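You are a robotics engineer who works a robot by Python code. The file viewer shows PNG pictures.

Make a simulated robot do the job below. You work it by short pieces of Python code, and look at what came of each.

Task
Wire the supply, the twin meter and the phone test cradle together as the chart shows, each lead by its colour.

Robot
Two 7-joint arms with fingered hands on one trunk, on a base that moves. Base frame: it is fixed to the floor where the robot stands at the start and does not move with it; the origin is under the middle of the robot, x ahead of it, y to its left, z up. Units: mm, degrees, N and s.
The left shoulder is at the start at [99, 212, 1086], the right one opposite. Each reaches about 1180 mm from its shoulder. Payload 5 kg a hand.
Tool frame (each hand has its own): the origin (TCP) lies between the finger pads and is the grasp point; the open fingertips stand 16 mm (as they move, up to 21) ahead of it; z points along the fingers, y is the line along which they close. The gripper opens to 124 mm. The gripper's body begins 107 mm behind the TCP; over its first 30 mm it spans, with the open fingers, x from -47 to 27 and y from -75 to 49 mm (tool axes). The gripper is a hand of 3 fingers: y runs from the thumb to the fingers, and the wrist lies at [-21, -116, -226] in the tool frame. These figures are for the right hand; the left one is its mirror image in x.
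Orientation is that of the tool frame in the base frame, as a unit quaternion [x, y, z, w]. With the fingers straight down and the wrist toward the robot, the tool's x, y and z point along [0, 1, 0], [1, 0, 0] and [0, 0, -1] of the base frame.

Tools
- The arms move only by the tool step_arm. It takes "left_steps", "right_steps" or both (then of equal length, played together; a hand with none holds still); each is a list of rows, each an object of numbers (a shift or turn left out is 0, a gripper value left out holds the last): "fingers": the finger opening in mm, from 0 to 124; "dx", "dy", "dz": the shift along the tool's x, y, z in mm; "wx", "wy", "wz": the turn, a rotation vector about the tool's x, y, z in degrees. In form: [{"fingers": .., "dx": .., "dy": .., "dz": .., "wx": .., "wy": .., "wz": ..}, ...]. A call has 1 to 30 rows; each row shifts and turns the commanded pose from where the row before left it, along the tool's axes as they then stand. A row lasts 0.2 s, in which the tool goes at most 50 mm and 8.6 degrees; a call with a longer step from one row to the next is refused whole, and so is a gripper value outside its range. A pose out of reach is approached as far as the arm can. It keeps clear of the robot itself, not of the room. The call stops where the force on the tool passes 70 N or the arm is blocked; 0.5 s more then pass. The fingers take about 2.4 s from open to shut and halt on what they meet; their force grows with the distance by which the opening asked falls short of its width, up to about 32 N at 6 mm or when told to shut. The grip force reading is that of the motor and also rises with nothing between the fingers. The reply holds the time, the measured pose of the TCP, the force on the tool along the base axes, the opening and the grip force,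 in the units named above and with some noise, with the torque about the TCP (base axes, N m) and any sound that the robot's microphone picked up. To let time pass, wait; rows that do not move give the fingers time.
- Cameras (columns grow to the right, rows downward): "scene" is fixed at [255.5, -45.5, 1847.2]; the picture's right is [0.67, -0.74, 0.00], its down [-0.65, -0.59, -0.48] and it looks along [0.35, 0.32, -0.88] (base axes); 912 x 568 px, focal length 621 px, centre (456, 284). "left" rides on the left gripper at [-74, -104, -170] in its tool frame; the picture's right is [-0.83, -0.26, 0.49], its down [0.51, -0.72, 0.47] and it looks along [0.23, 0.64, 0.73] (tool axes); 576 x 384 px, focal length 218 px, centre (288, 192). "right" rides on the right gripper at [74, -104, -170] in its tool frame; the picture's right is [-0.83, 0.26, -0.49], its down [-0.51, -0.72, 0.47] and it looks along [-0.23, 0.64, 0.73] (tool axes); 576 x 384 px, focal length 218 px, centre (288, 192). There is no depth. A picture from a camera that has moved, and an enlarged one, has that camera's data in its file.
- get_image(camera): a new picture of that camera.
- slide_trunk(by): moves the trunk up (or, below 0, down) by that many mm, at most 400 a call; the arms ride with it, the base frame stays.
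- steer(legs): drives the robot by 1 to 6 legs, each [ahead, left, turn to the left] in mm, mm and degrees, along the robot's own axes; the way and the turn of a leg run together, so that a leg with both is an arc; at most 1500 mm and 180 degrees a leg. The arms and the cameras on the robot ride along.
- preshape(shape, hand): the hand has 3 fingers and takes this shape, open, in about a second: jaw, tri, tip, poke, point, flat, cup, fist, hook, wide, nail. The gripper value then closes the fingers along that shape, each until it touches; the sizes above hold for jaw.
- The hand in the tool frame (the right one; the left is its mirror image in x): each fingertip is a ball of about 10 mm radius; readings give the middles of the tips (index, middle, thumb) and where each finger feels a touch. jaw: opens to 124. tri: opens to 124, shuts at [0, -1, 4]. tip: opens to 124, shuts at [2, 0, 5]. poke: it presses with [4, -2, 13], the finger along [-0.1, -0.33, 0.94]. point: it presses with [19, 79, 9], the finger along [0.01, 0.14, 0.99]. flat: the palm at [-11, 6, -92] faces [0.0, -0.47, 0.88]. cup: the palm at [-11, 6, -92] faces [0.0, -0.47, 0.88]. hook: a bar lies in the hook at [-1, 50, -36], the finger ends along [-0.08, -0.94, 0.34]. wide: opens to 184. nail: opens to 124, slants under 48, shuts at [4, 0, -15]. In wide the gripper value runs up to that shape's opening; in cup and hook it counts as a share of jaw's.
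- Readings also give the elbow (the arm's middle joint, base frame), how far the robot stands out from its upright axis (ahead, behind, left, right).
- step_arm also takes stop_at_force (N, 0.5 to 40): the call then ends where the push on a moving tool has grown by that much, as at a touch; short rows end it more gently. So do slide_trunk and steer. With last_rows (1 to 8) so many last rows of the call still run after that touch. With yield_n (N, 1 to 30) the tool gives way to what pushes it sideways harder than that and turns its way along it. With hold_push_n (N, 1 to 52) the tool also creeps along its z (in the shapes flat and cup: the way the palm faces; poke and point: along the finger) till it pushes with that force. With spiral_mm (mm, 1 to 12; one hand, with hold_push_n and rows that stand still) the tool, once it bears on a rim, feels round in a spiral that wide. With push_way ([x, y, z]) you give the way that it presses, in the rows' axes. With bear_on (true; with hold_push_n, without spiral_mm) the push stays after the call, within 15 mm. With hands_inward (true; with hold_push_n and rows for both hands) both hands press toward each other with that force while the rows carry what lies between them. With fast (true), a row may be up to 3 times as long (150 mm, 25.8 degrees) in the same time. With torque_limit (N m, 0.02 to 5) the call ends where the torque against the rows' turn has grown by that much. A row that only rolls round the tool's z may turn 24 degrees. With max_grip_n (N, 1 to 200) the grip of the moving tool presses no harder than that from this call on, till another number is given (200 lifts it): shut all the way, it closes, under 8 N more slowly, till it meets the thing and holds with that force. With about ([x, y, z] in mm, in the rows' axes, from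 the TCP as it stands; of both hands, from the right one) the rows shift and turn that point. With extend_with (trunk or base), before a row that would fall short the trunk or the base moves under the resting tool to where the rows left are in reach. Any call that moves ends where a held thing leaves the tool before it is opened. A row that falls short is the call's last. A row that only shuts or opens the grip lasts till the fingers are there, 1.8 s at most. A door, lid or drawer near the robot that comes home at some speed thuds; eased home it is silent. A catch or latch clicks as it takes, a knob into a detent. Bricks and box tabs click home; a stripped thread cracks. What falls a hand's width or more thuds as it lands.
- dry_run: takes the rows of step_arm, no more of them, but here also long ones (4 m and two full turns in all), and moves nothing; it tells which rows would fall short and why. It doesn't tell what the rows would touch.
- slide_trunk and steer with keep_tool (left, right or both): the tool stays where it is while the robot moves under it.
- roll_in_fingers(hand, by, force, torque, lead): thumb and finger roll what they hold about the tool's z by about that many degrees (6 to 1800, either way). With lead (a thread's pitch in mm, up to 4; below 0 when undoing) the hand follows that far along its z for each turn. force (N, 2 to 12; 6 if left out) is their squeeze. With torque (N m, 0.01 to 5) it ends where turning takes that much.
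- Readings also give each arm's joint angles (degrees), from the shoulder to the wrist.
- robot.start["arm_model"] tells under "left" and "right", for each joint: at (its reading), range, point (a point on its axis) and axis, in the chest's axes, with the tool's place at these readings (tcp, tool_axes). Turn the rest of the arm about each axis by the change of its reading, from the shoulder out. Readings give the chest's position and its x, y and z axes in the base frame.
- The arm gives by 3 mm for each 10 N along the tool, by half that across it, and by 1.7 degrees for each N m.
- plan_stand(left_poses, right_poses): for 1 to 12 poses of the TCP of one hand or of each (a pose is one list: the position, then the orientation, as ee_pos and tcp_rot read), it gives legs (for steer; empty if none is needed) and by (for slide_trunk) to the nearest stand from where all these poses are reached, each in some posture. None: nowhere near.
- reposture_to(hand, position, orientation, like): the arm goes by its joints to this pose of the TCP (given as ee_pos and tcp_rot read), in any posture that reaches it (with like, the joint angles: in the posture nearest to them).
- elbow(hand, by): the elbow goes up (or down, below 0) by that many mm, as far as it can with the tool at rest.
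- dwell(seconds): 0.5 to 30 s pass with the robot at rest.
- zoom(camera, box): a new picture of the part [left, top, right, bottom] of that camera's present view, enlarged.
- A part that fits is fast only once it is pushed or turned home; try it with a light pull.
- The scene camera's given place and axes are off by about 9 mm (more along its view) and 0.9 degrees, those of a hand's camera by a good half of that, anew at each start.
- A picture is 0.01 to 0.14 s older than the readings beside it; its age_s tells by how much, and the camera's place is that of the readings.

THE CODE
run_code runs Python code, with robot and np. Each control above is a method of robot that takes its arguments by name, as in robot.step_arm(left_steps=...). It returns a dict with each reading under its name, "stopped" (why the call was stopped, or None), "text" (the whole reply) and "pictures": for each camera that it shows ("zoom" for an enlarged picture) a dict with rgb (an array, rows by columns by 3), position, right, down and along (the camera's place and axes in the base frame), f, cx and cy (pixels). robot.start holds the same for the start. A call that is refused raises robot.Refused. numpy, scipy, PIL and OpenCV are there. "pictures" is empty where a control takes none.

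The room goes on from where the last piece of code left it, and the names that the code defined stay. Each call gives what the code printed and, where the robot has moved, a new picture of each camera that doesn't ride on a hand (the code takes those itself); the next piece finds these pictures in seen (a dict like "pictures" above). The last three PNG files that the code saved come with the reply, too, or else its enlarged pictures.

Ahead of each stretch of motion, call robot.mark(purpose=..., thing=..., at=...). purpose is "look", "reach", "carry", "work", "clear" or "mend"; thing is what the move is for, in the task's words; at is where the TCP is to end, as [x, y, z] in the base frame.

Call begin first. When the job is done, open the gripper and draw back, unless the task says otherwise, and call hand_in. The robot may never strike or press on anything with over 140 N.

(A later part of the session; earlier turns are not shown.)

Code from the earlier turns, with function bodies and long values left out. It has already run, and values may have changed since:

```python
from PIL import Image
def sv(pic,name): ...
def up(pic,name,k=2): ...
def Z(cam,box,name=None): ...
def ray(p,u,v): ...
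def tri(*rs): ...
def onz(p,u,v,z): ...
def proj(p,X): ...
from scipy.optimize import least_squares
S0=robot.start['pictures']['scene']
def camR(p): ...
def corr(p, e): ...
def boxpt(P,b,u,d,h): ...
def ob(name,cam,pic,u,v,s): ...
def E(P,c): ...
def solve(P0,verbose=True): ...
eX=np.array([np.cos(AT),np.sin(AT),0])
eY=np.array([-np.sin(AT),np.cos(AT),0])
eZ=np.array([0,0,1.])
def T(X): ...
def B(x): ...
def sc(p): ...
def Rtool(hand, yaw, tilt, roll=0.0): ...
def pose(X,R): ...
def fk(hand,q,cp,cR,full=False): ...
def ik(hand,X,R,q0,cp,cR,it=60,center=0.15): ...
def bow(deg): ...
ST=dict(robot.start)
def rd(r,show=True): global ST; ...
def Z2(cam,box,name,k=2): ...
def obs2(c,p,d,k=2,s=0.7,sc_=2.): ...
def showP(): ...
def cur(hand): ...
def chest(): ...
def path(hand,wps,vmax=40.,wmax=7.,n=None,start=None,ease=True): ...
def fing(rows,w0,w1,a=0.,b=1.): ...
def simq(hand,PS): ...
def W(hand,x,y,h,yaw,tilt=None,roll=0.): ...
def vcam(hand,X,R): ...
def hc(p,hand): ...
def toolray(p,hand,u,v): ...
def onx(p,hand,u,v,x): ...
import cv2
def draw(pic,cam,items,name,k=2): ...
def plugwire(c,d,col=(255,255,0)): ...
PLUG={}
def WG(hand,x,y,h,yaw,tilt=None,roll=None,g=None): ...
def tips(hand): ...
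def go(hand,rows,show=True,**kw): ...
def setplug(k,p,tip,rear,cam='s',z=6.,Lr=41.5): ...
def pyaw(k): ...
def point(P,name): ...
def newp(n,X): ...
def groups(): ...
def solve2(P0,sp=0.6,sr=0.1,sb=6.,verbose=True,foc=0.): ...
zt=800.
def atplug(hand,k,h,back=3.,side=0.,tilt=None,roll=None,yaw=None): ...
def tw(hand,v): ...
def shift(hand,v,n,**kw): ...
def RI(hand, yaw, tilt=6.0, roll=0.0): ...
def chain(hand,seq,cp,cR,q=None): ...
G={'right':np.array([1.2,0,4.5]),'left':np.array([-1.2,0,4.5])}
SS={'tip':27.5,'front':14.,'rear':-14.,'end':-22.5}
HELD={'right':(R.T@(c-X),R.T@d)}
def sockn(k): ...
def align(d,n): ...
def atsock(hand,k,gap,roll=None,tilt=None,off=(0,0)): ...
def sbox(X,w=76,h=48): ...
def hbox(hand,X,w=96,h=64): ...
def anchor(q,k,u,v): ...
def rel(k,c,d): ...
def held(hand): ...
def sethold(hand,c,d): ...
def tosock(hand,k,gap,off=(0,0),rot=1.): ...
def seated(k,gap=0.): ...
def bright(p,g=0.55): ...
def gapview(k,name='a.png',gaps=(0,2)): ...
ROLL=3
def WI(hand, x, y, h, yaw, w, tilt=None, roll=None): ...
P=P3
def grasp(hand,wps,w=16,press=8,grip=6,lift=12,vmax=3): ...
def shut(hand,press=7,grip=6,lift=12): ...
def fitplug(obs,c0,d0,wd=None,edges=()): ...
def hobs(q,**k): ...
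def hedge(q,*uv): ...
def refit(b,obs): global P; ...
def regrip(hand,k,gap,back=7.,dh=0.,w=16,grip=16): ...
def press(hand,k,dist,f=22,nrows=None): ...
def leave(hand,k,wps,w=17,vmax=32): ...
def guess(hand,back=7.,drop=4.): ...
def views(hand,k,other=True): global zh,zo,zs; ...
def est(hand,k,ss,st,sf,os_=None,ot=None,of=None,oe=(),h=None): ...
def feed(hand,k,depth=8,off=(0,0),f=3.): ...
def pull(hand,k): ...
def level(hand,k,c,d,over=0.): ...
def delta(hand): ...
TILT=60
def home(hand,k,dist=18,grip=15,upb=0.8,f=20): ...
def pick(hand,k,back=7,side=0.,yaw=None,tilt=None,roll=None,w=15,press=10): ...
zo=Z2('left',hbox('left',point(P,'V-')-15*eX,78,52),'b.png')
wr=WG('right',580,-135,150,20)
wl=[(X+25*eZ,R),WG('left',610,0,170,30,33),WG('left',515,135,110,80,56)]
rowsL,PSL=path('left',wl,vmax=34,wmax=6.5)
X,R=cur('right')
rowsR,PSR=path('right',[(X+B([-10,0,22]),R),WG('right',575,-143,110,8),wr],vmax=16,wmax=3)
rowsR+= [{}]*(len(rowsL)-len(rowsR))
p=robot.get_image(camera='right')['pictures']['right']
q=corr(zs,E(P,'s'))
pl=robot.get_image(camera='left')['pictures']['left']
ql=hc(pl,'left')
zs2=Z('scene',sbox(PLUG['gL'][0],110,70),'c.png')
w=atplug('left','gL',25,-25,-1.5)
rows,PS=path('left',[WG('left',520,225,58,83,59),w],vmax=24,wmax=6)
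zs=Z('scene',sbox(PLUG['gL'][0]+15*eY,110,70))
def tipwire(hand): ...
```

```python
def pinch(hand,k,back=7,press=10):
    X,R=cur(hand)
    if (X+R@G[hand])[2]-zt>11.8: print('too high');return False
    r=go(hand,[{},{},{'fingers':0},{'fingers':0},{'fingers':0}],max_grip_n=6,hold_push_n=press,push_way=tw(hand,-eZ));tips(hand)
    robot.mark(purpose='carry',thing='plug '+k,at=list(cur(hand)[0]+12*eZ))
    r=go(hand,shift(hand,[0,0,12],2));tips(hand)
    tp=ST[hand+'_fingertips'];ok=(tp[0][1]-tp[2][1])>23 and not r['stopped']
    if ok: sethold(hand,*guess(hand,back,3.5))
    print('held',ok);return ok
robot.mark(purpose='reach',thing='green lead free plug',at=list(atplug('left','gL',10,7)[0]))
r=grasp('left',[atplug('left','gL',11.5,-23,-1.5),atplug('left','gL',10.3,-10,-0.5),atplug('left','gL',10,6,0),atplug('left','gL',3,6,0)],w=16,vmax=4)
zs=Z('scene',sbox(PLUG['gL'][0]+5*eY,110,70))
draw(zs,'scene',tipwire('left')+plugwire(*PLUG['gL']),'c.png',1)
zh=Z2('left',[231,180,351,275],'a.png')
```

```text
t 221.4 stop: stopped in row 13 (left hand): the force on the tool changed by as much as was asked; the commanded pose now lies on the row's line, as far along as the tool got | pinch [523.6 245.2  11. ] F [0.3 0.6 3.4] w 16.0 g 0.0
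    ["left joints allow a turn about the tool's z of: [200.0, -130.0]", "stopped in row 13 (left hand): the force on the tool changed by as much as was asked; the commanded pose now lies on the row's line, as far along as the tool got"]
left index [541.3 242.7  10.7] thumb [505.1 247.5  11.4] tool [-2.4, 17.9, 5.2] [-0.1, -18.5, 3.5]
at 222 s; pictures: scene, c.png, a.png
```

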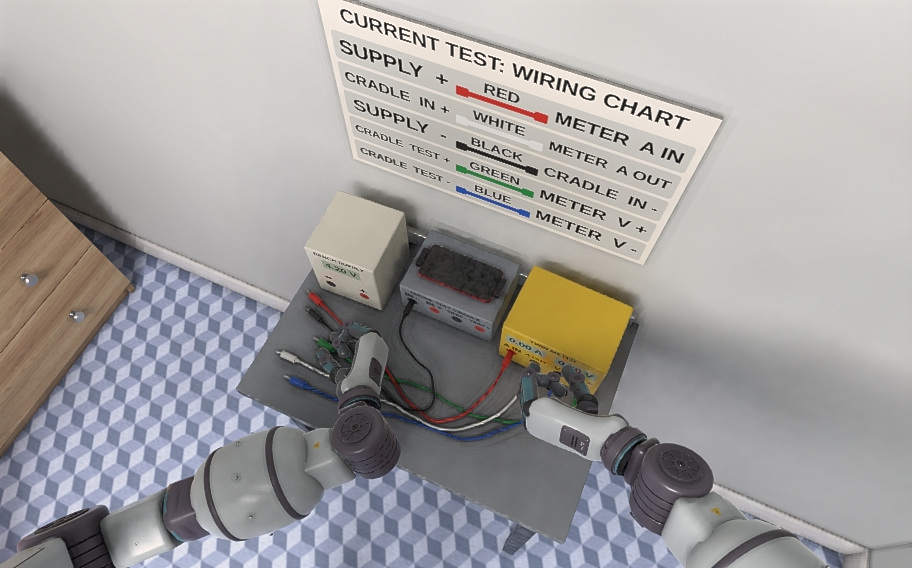

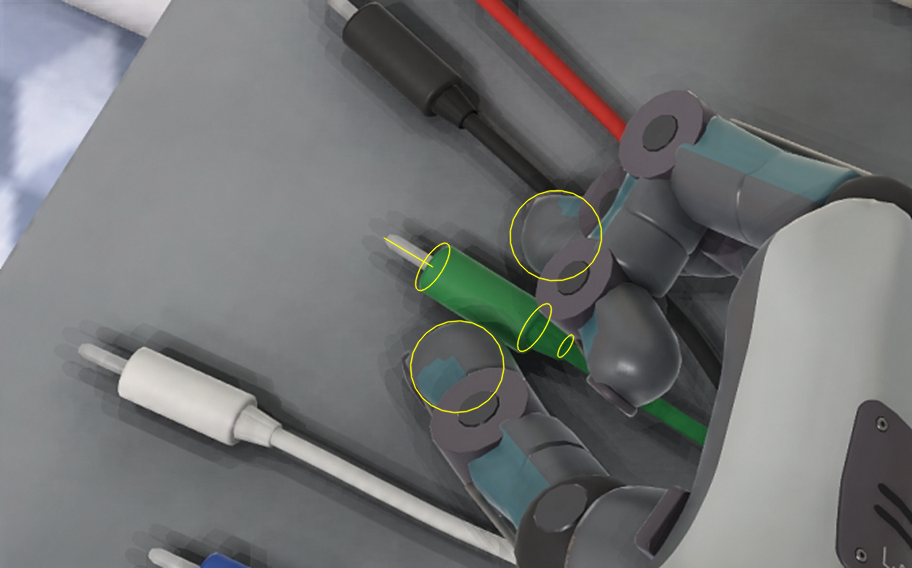

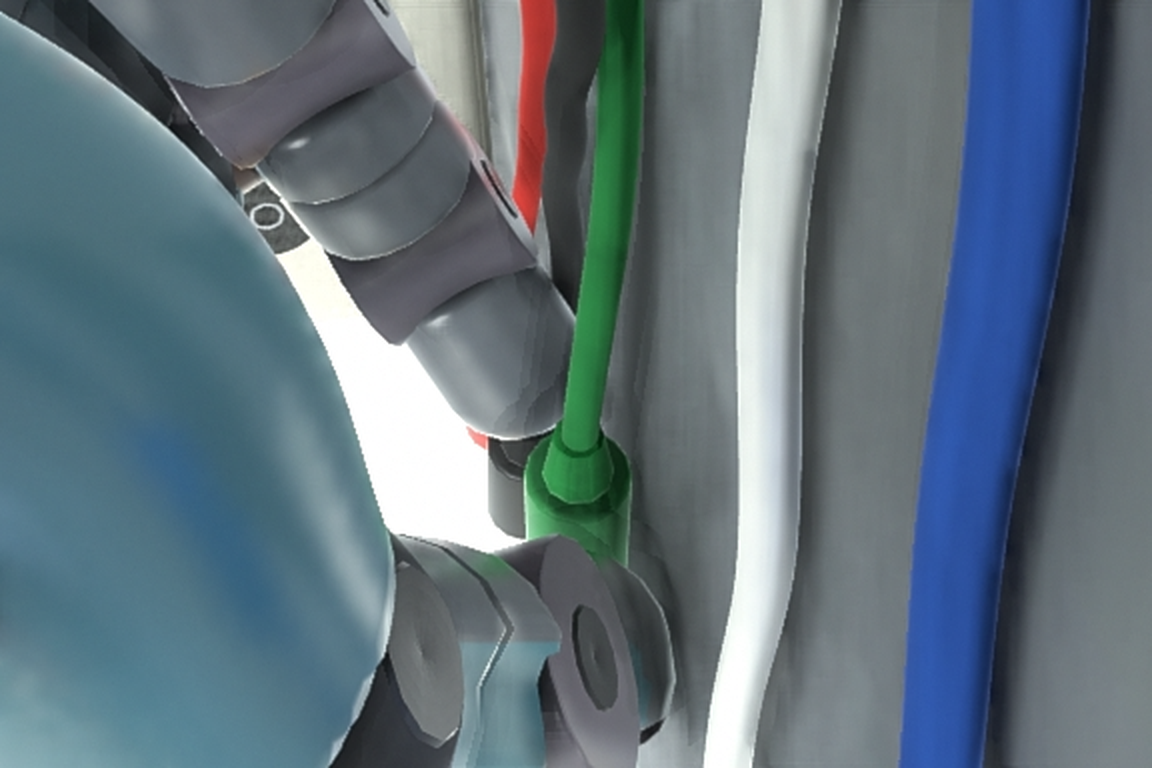

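```python
robot.mark(purpose='reach',thing='green lead free plug',at=list(cur('left')[0]))
ok=pinch('left','gL')
zs=Z('scene',sbox(PLUG['gL'][0]+5*eY,110,70))
draw(zs,'scene',tipwire('left')+(plugwire(*held('left')) if ok else []),'c.png',1)
zh=Z2('left',[231,180,351,275],'a.png')
```

```text
t 223.0 stop: None | pinch [524.2 243.7   9.6] F [ 2.8  0.1 10. ] w 2.2 g 5.9
    ["left joints allow a turn about the tool's z of: [200.0, -130.0]", 'left_mean force: [1.24, 1.37, 8.19]', 'left_touch: [[-4.1, 10.9, 10.1], -, [-3.1, -3.6, 5.2]]']
left index [540.  242.7   8.6] thumb [512.9 245.5  10.4] tool [-2.4, 15.6, 6.6] [0.2, -11.4, 3.9]
t 223.9 stop: None | pinch [523.4 245.   18.9] F [-0.4 -0.1  0.1] w 1.0 g 3.4
    ["left joints allow a turn about the tool's z of: [200.0, -130.0]", 'left_touch: [[-3.9, 6.1, 7.1], -, [-2.6, -6.1, 5.9]]']
left index [536.6 243.   17.4] thumb [509.5 247.5  19.1] tool [-3.2, 13.3, 5.6] [-0.1, -14.0, 4.5]
held True
at 224 s; pictures: scene, c.png, a.png
```

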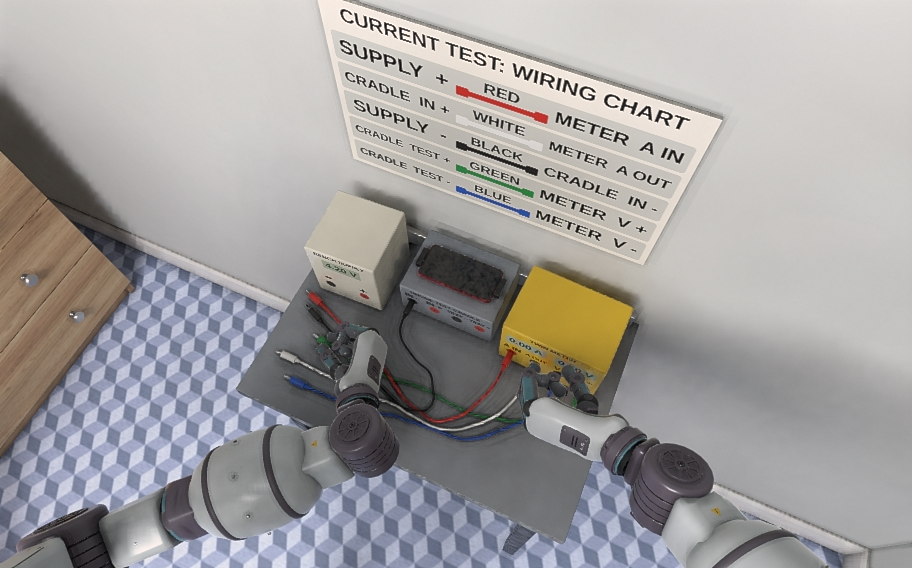

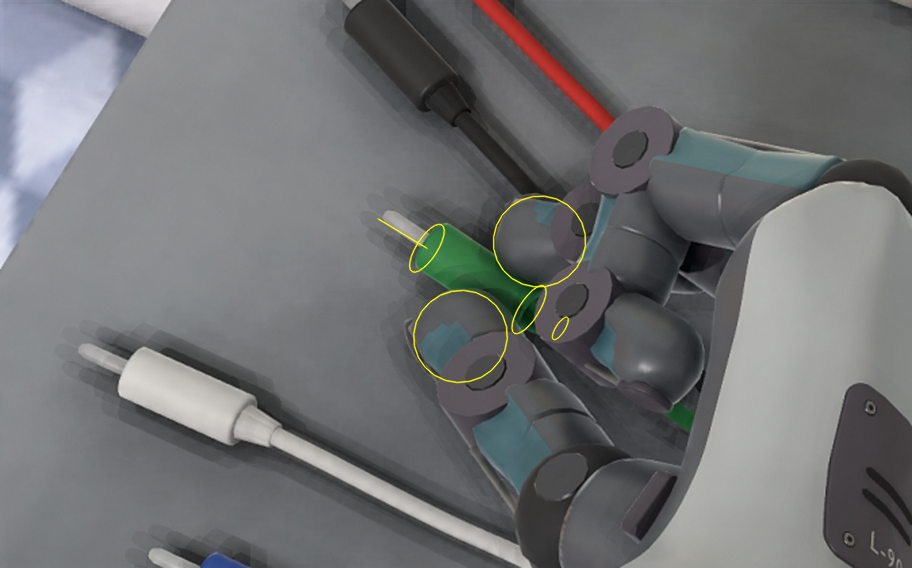

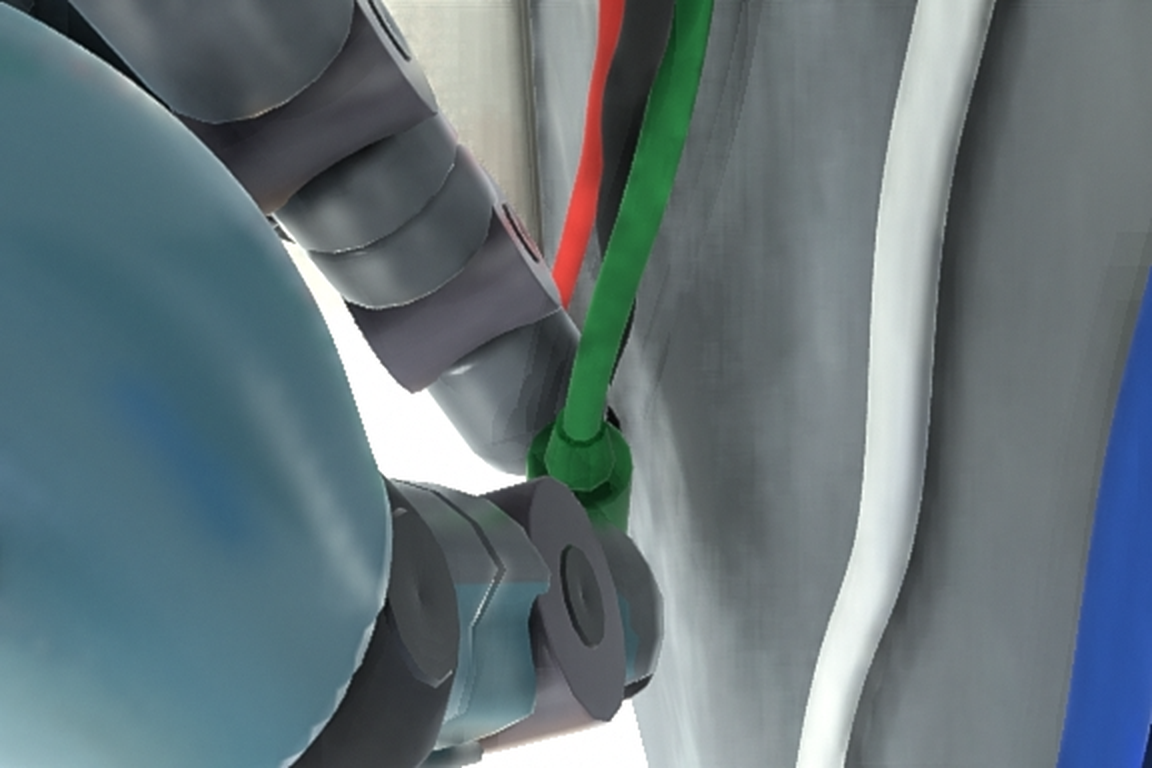

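```python
w=atsock('left','T+',7)
rows,PS=path('left',[WG('left',490,237,50,84),WG('left',440,195,85,70),WG('left',440,108,92,38),WG('left',520,28,72,10),WG('left',575,6,53,0),w],vmax=26,wmax=6.5)
simq('left',PS);print(len(rows));t=robot.dry_run(left_steps=rows)['text'];print(t)
if 'every row' in t:
    robot.mark(purpose='carry',thing='green lead plug to CRADLE TEST +',at=list(w[0]))
    r=go('left',[{'fingers':0}]+rows,max_grip_n=11);tips('left')
    views('left','T+')
```

```text
left margins [21, 20, 19, 20, 22, 21, 19, 18, 16, 15, 14, 13, 14, 16, 19, 22, 25, 28, 31, 34, 36, 39] q [ 52.  33. -62. 105.  12. -29. -33.] elbow [171. 497. 979.]
22
every row is in reach
left fingertips at the last pose, as now bent (base frame): [[578.0, 184.0, 841.0], [520.0, 186.0, 890.0], [570.0, 210.0, 843.0]]
t 229.0 stop: None | pinch [606.1   4.4  41. ] F [-0.5  0.7 -0.8] w 3.5 g 5.2
    ["left joints allow a turn about the tool's z of: [230.0, -80.0]", 'left_touch: [[-3.7, 5.2, 6.6], -, [-4.2, -5.8, 4.9]]']
left index [606.2  -6.9  39.6] thumb [606.3  19.1  40.4] tool [-2.7, 11.2, 5.7] [-1.1, -14.7, 4.5]
at 229 s; pictures: scene, a.png, b.png, c.png
```

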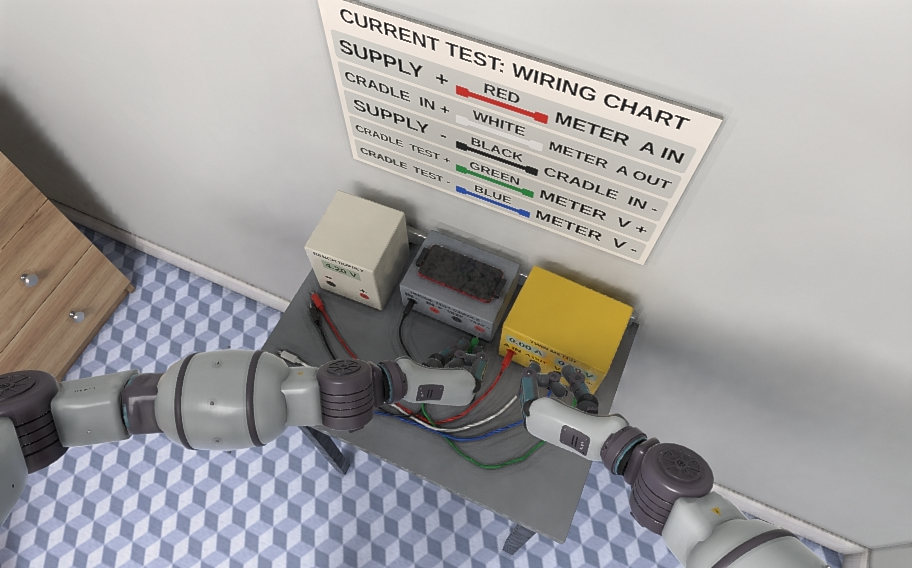

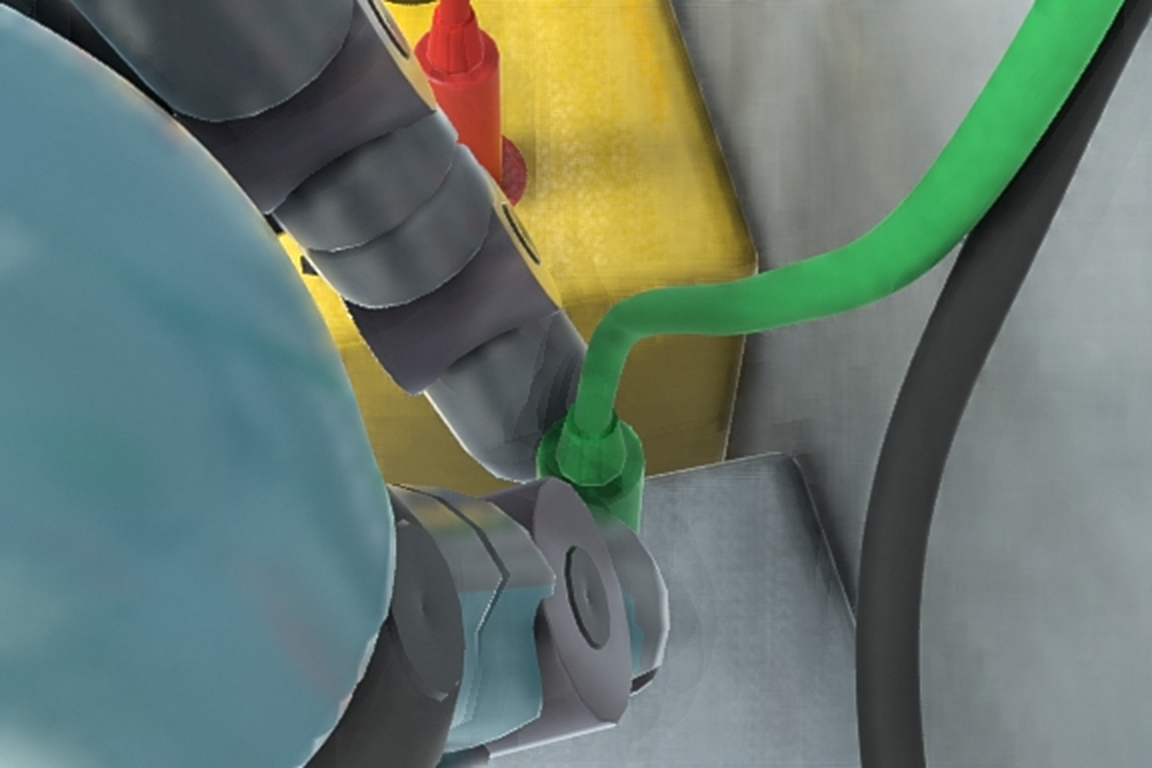

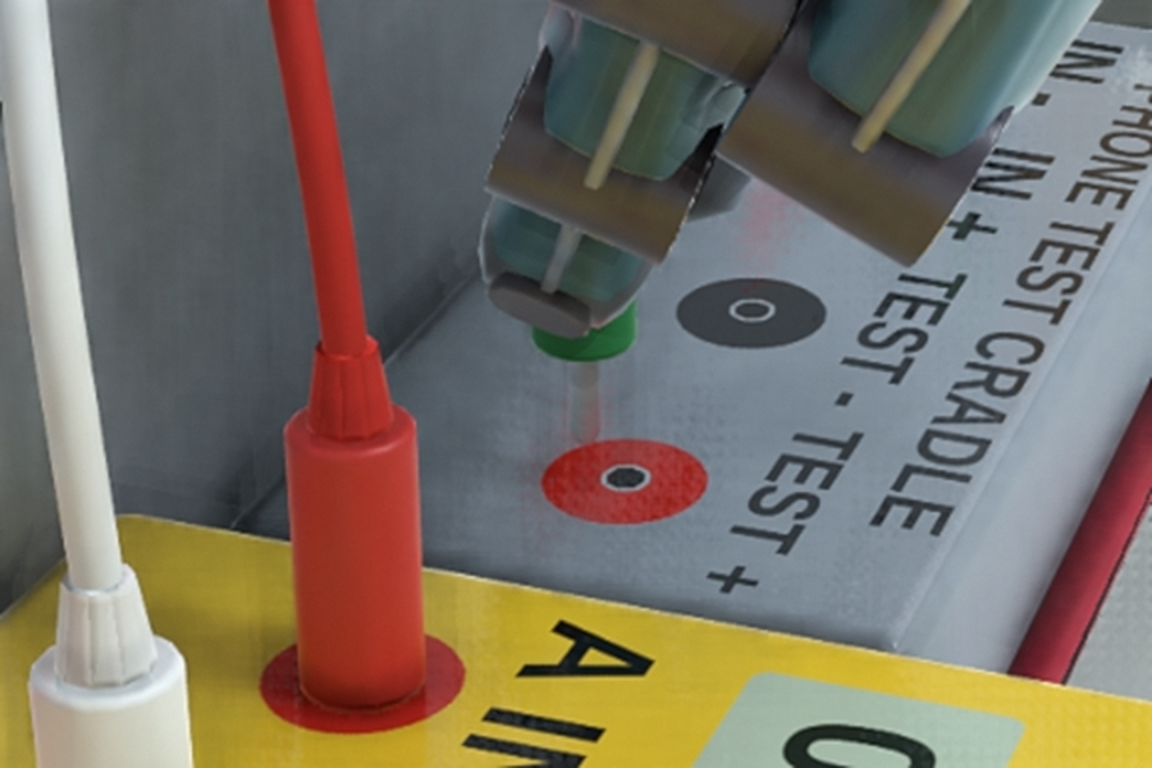

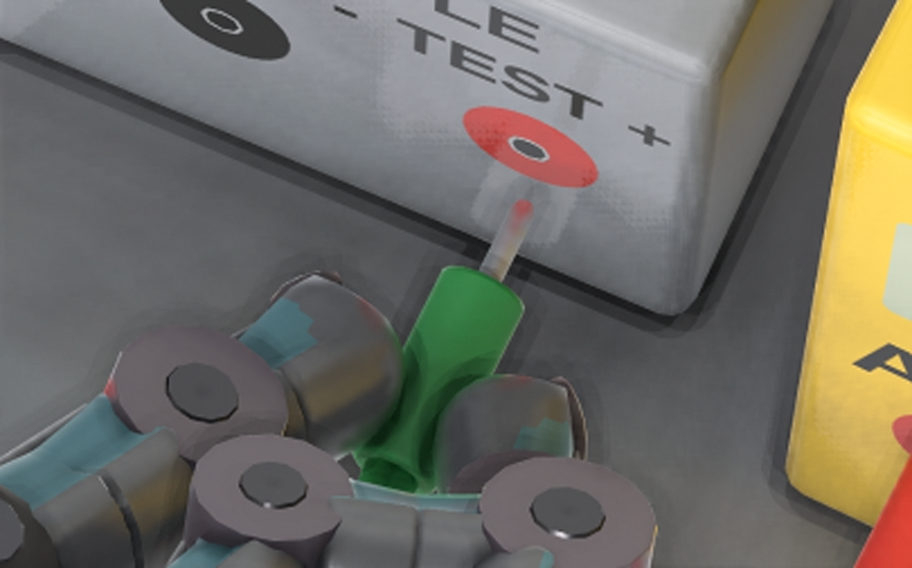

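```python
im=np.asarray(zo['rgb']).astype(float);cr=im[150:260,255:345];cr=np.clip((cr-cr.mean((0,1)))*3+128,0,255).astype(np.uint8)
Image.fromarray(cv2.resize(cr,None,fx=6,fy=6,interpolation=cv2.INTER_CUBIC)).save('a.png')
H0=dict(HELD)
c,d=est('left','T+',(528,149),(525,203),(482,291),(625,478),(584,432),(584,336),h=dict(end=(594,424),rear=(590,458)))
```

```text
anchor px [-4.9  0.8] mm [-0.6  0.1]
anchor px [-2.2 -3.6] mm [-0.5 -0.9]
plug centre [613.7   3.9  36.3] tip [641.2   1.9  36.3] yaw -4.2 pitch 0.1 res [-0.4  0.9 -1.3 -0.4  0.1  2.2 -0.  -0.5 -0.3 -0.8 -0.  -0.6]
tip gap 5.8 left -2.1 up -4.1 | yaw -3.3 pitch 0.1
at 229 s; pictures: a.png
```

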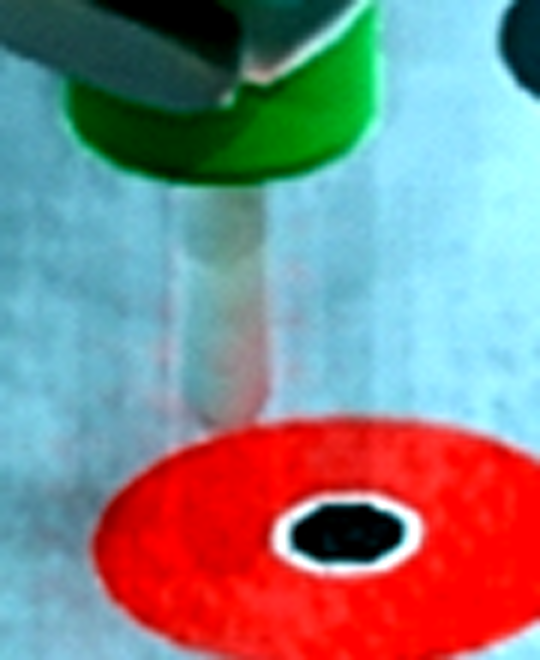

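```python
r=feed('left','T+',depth=8,f=4)
views('left','T+')
```

```text
t 231.4 stop: stopped in row 8 (left hand): the force on the tool changed by as much as was asked; the commanded pose now lies on the row's line, as far along as the tool got | pinch [617.1   4.8  46.3] F [-0.7  1.1  0.1] w 1.4 g 9.2
    ["left joints allow a turn about the tool's z of: [120.0, -80.0]", "stopped in row 8 (left hand): the force on the tool changed by as much as was asked; the commanded pose now lies on the row's line, as far along as the tool got", 'left_touch: [[-4.6, 5.3, 7.4], -, [-3.7, -5.2, 4.6]]']
left index [617.2  -7.3  44.3] thumb [615.9  17.6  46.2] tool [-3.7, 11.9, 5.4] [-1.1, -12.9, 3.7]
tip gap -5.3 left 0.6 up 1.1 | yaw 0.2 pitch -0.0
at 231 s; pictures: scene, a.png, b.png, c.png
```

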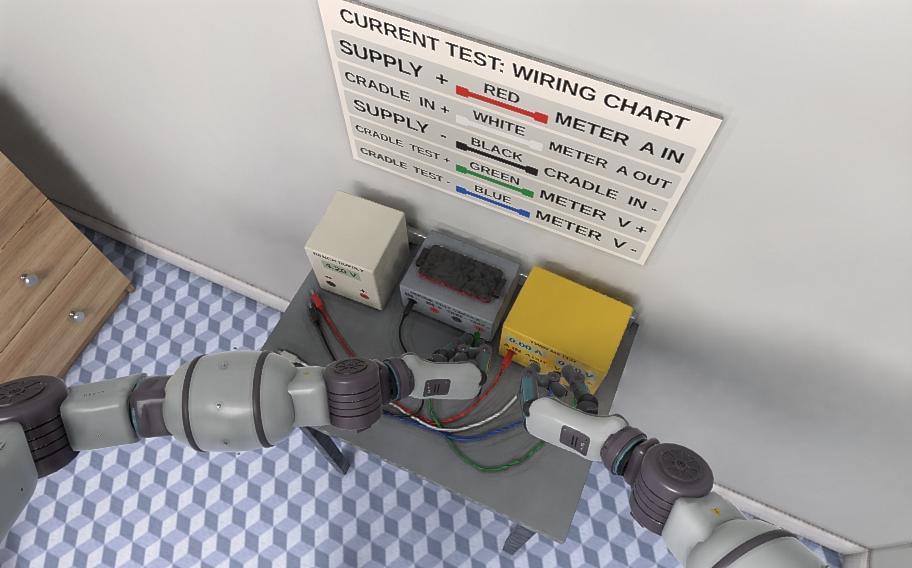

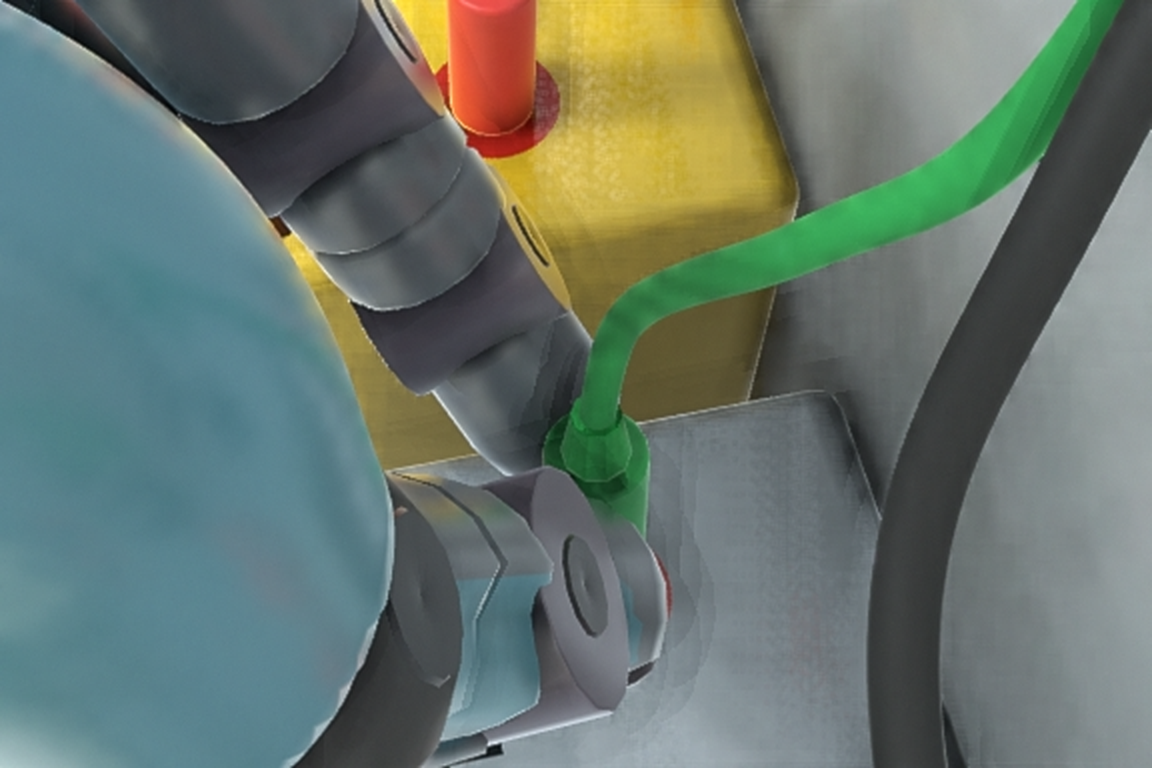

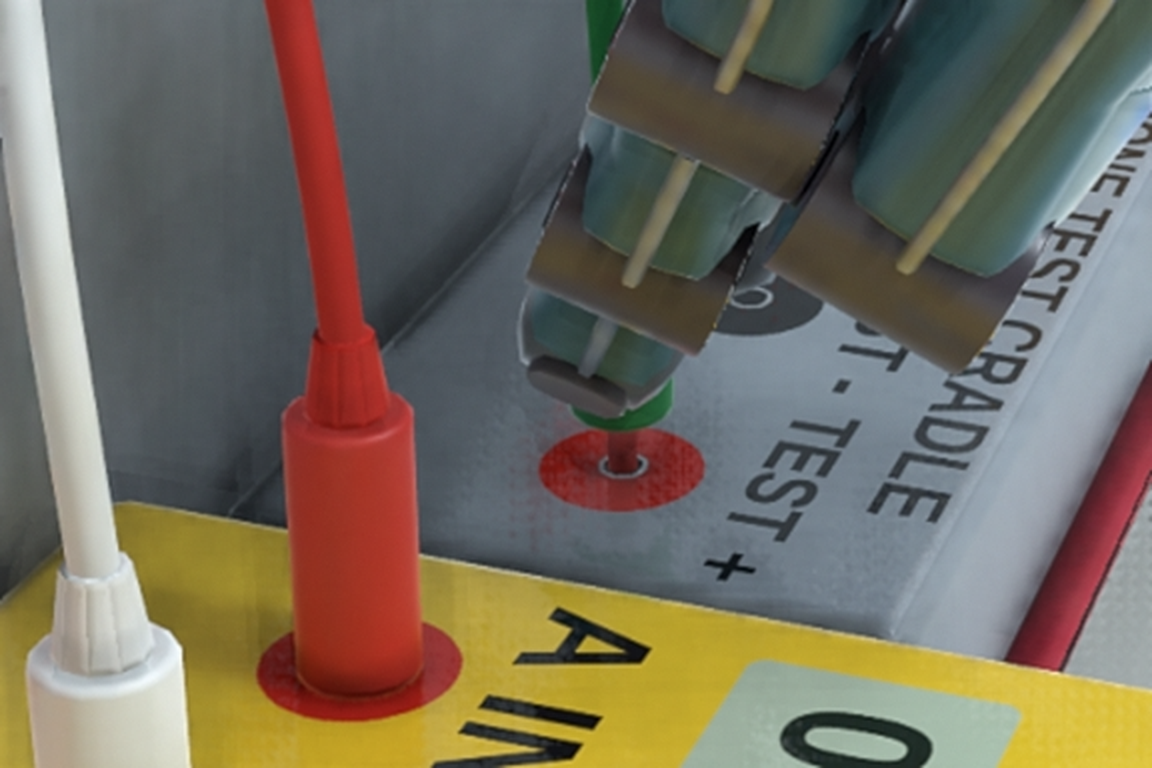

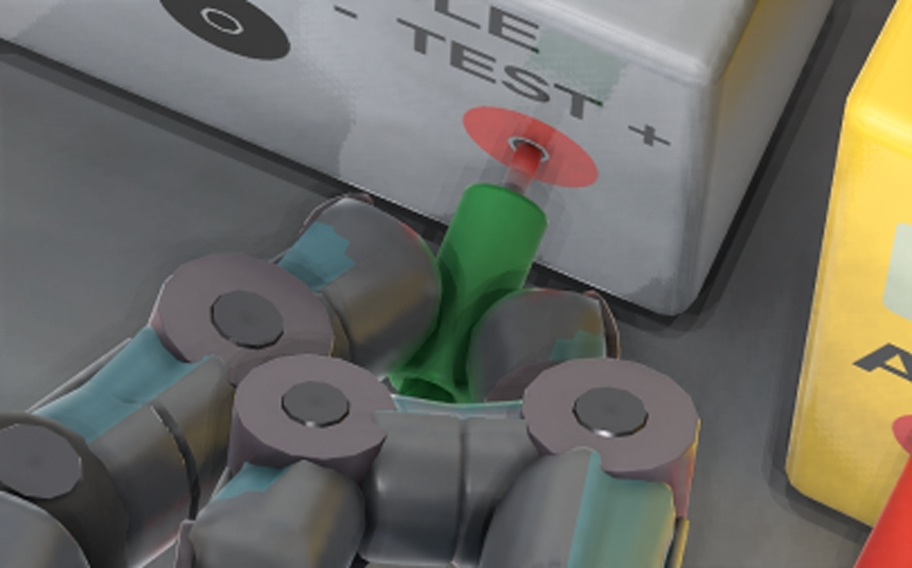

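```python
ok=home('left','T+',upb=0.3);print(ok)
zo=Z2('right',hbox('right',point(P,'T+')-15*eX,78,52),'b.png')
```

```text
t 233.6 stop: None | pinch [632.3   4.4  49.4] F [-6.  -2.3  6.7] w 1.7 g 5.0
    ["left joints allow a turn about the tool's z of: [120.0, -80.0]", 'left_touch: [[-5.5, 1.0, 6.3], -, [-5.3, -4.0, 5.9]]']
left index [631.1  -3.1  48.3] thumb [631.6  11.8  52.2] tool [-3.3, 7.4, 3.9] [1.4, -7.2, 2.6]
False
at 234 s; pictures: scene, c.png, b.png
```

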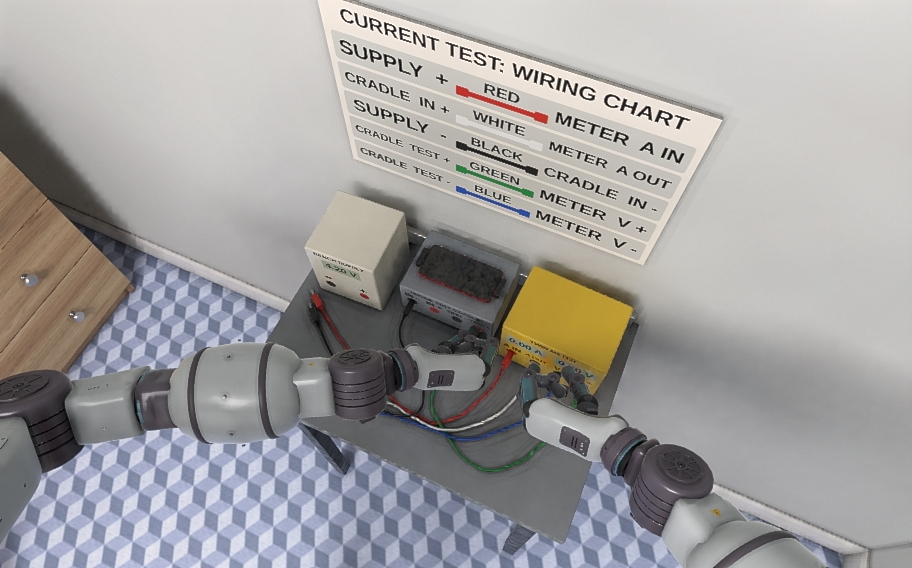

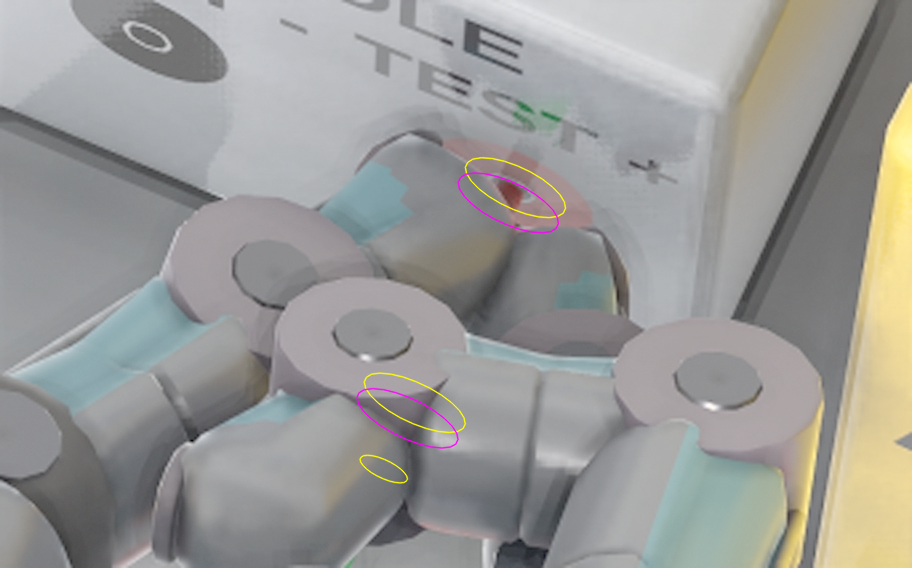

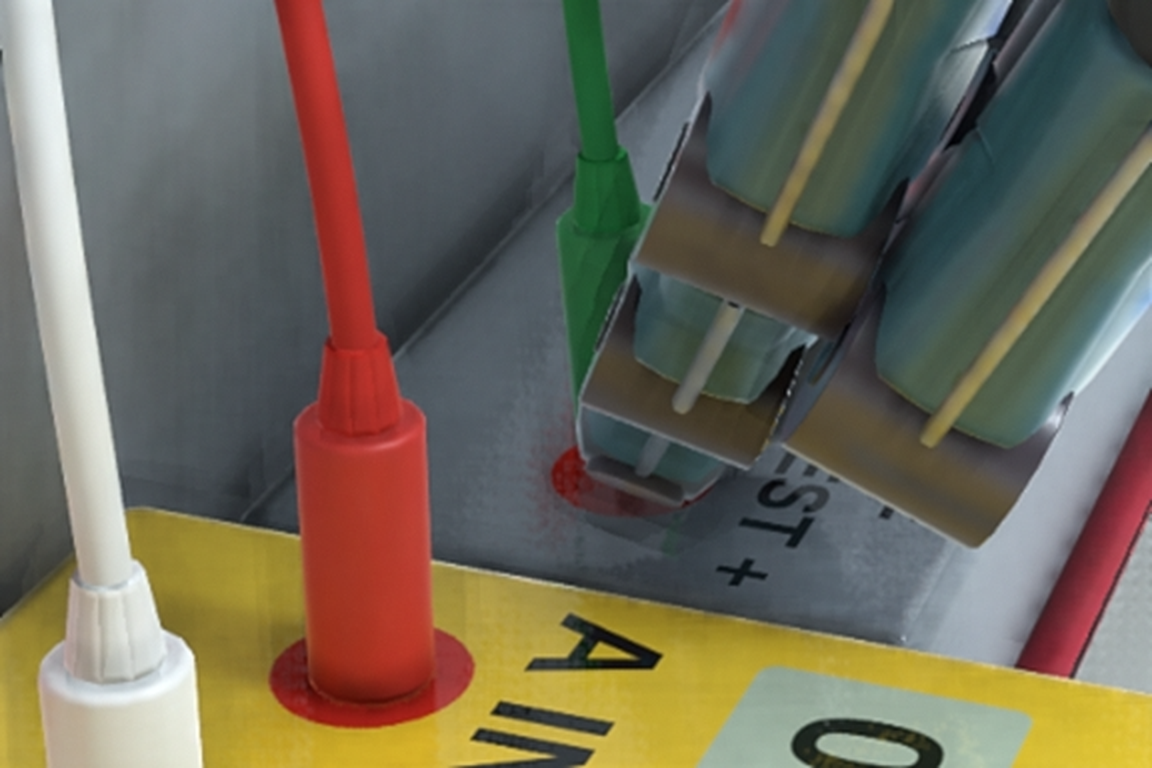

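```python
print(SS)
zh=Z2('left',[231,180,351,275],'a.png')
```

```text
{'tip': 27.5, 'front': 14.0, 'rear': -14.0, 'end': -22.5}
at 234 s; pictures: a.png
```

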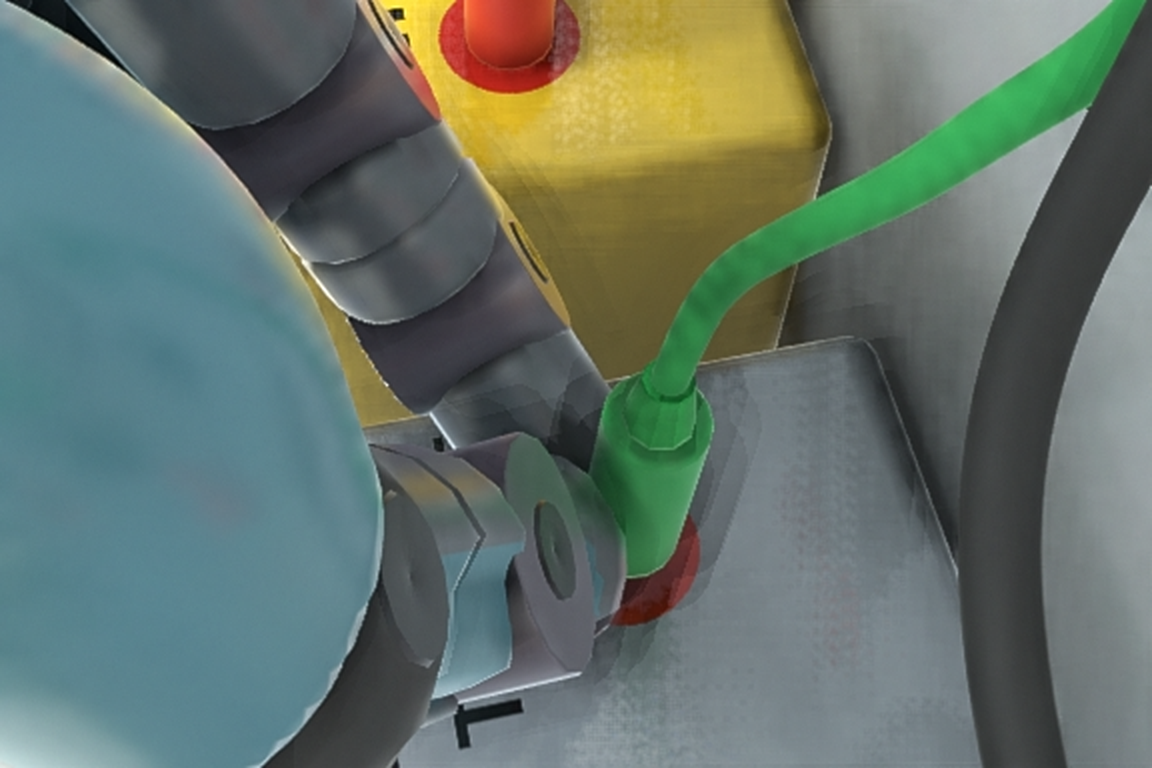

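```python
def fitin(k,obs):
    n=sockn(k);l=np.cross(eZ,n);pv=point(P,k)+1.5*n
    def un(x): d=n+l*x[1]+eZ*x[2];d/=np.linalg.norm(d);return pv-(x[0]+14+1.5)*d,d
    def res(x):
        c,d=un(x);return np.concatenate([(proj(q,c+d*SS[m])-[u,v])/s for q,m,u,v,s in obs])
    o=least_squares(res,[6,0,0]);c,d=un(o.x);print('gap %.1f'%o.x[0],'res',o.fun.round(1));rel(k,c,d);print(T(c)-[0,0,zt]);return c,d
qo=anchor(hc(zo,'right'),'T+',635/2,480/2);qh=hc(zh,'left')
c,d=fitin('T+',[(qo,'rear',607/2,222/2,2),(qo,'end',600/2,155/2,2),(qh,'end',672/2,380/2,4),(qh,'rear',659/2,417/2,4)])
```

```text
anchor px [-5.   1.4] mm [-1.2  0.3]
gap 4.7 res [ 0.5  0.5  0.5 -0.2  0.9 -0.5  0.9 -0.5]
tip gap -8.8 left -0.4 up 0.7 | yaw -2.8 pitch 5.4
[628.5   5.1  38.5]
at 234 s; pictures: none, as the robot has not moved
```

```python
tgt=c-7*d+0.5*eZ;R2=Rtool('left',-2.,TILT-3,ROLL)
robot.mark(purpose='mend',thing='green plug in TEST +, grip anew',at=list(tgt))
rows,PS=path('left',[(tgt-R2@G['left'],R2)],n=3)
for x in rows: x['fingers']=16
r=go('left',[{'fingers':16}]+rows+[{'fingers':0}],max_grip_n=16);tips('left')
views('left','T+')
```

```text
t 238.8 stop: None | pinch [626.3   6.2  36. ] F [2.5 2.1 0.4] w 8.3 g 16.0
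    ["left joints allow a turn about the tool's z of: [130.0, -90.0]", 'left_touch: [[-0.7, 5.1, 2.3], -, [2.1, -5.6, 2.7]]']
left index [625.7  -4.8  34.4] thumb [625.8  20.4  37.3] tool [-3.1, 11.0, 5.4] [0.0, -14.1, 2.6]
at 239 s; pictures: scene, a.png, b.png, c.png
```

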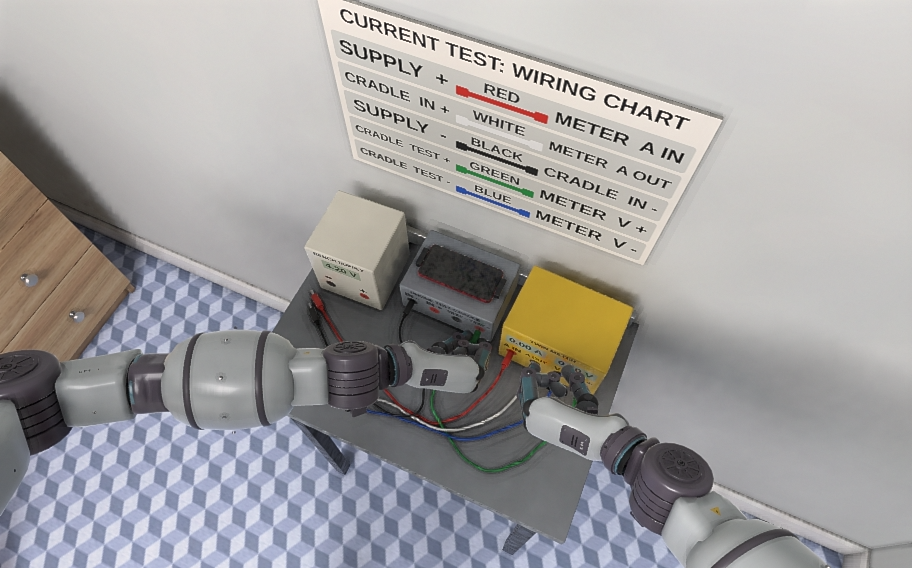

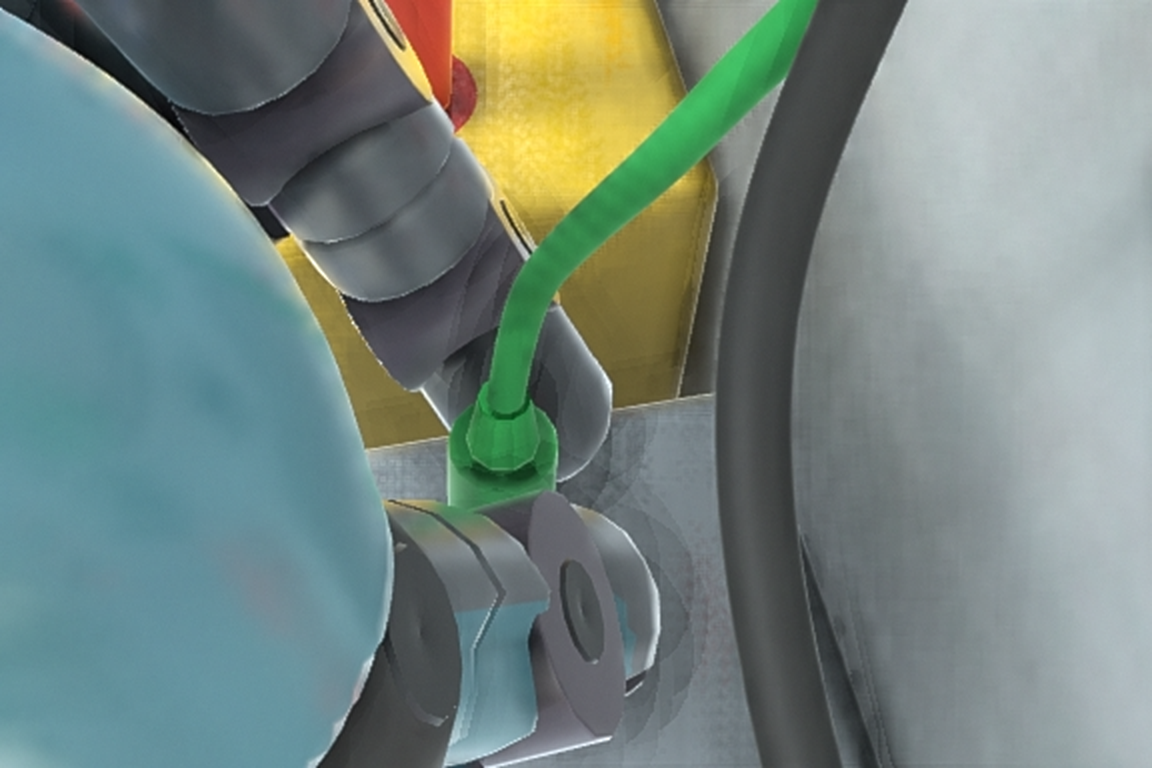

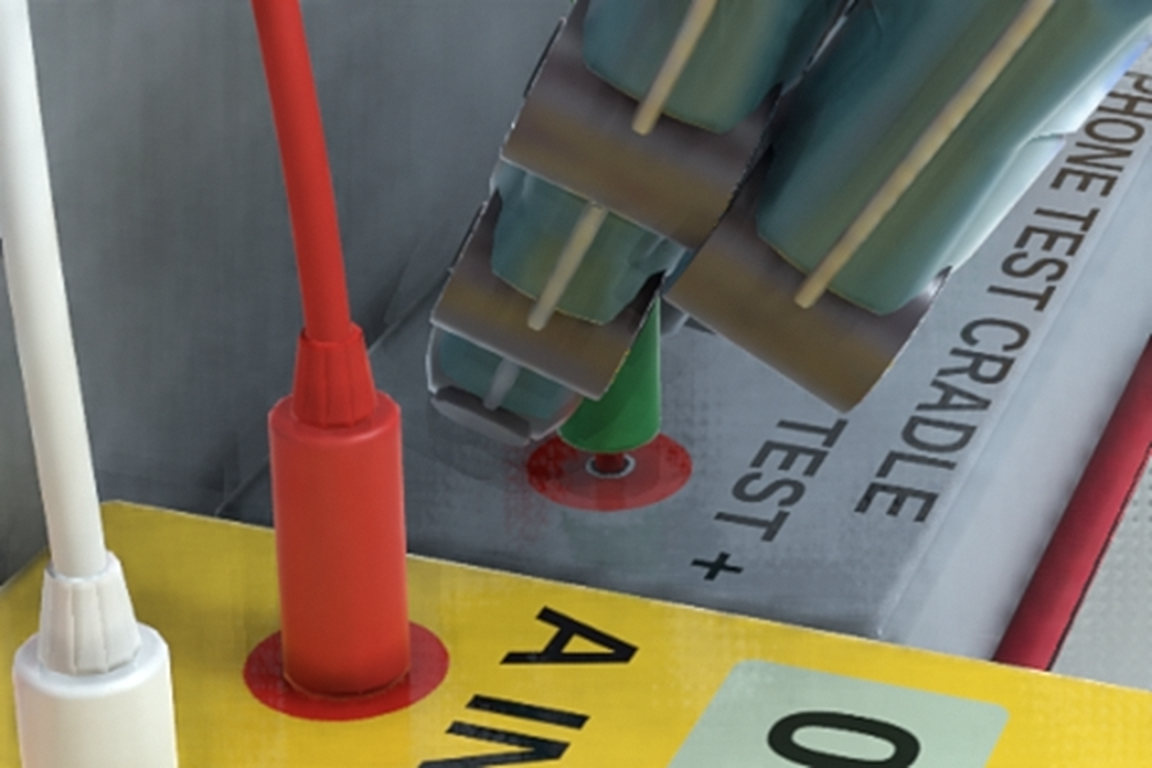

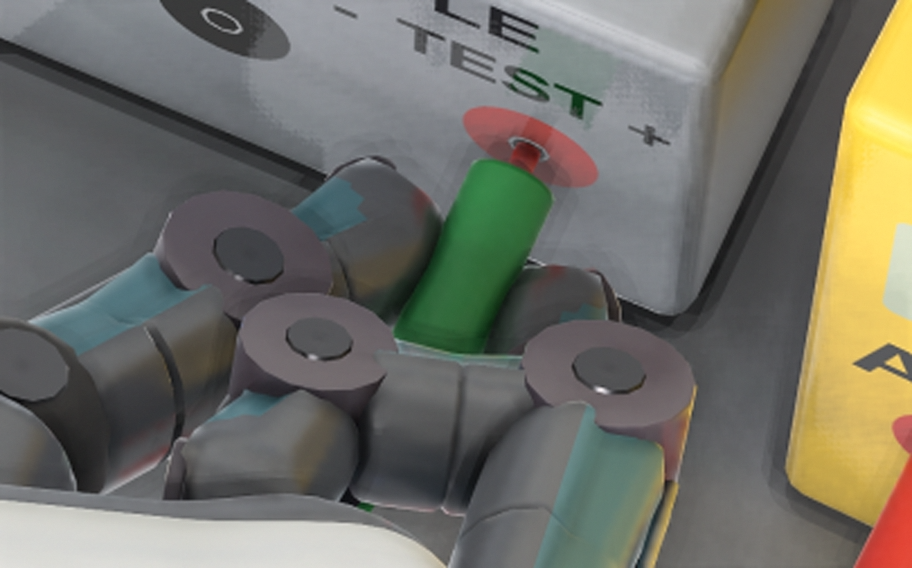

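```python
qo=anchor(hc(zo,'right'),'T+',609/2,466/2);qh=hc(zh,'left');qs=anchor(sc(zs),'T+',528,149)
c,d=fitin('T+',[(qo,'front',610/2,427/2,2),(qs,'front',513,182,3),(qh,'end',507/2,398/2,3),(qh,'rear',503/2,440/2,3)])
sethold('left',c,d)
```

```text
anchor px [-1. -1.] mm [-0.2 -0.2]
anchor px [-4.9  0.8] mm [-0.6  0.1]
gap 5.1 res [-0.7  0.3 -0.4  0.  -0.2 -0.   0.   0.1]
tip gap -8.4 left -0.1 up 0.1 | yaw -0.8 pitch 1.2
[627.9   4.5  39.9]
at 239 s; pictures: none, as the robot has not moved
```

```python
r=press('left','T+',14,20)
if 'snap' in r['text']: pull('left','T+')
gapview('T+','c.png')
zo=Z2('right',hbox('right',point(P,'T+')-15*eX,78,52),'b.png')
```

```text
t 240.9 stop: None | pinch [636.9   4.7  31.4] F [-2.8  0.8 -1.4] w 7.6 g 15.9
    ["left joints allow a turn about the tool's z of: [130.0, -90.0]", 'left_touch: [[-0.4, 3.1, -3.2], -, [1.0, -4.4, -2.2]]']
left index [633.5  -0.   29.4] thumb [634.3  13.4  30.3] tool [-4.9, 4.7, 3.0] [-3.4, -8.7, 2.5]
at 241 s; pictures: scene, c.png, b.png
```

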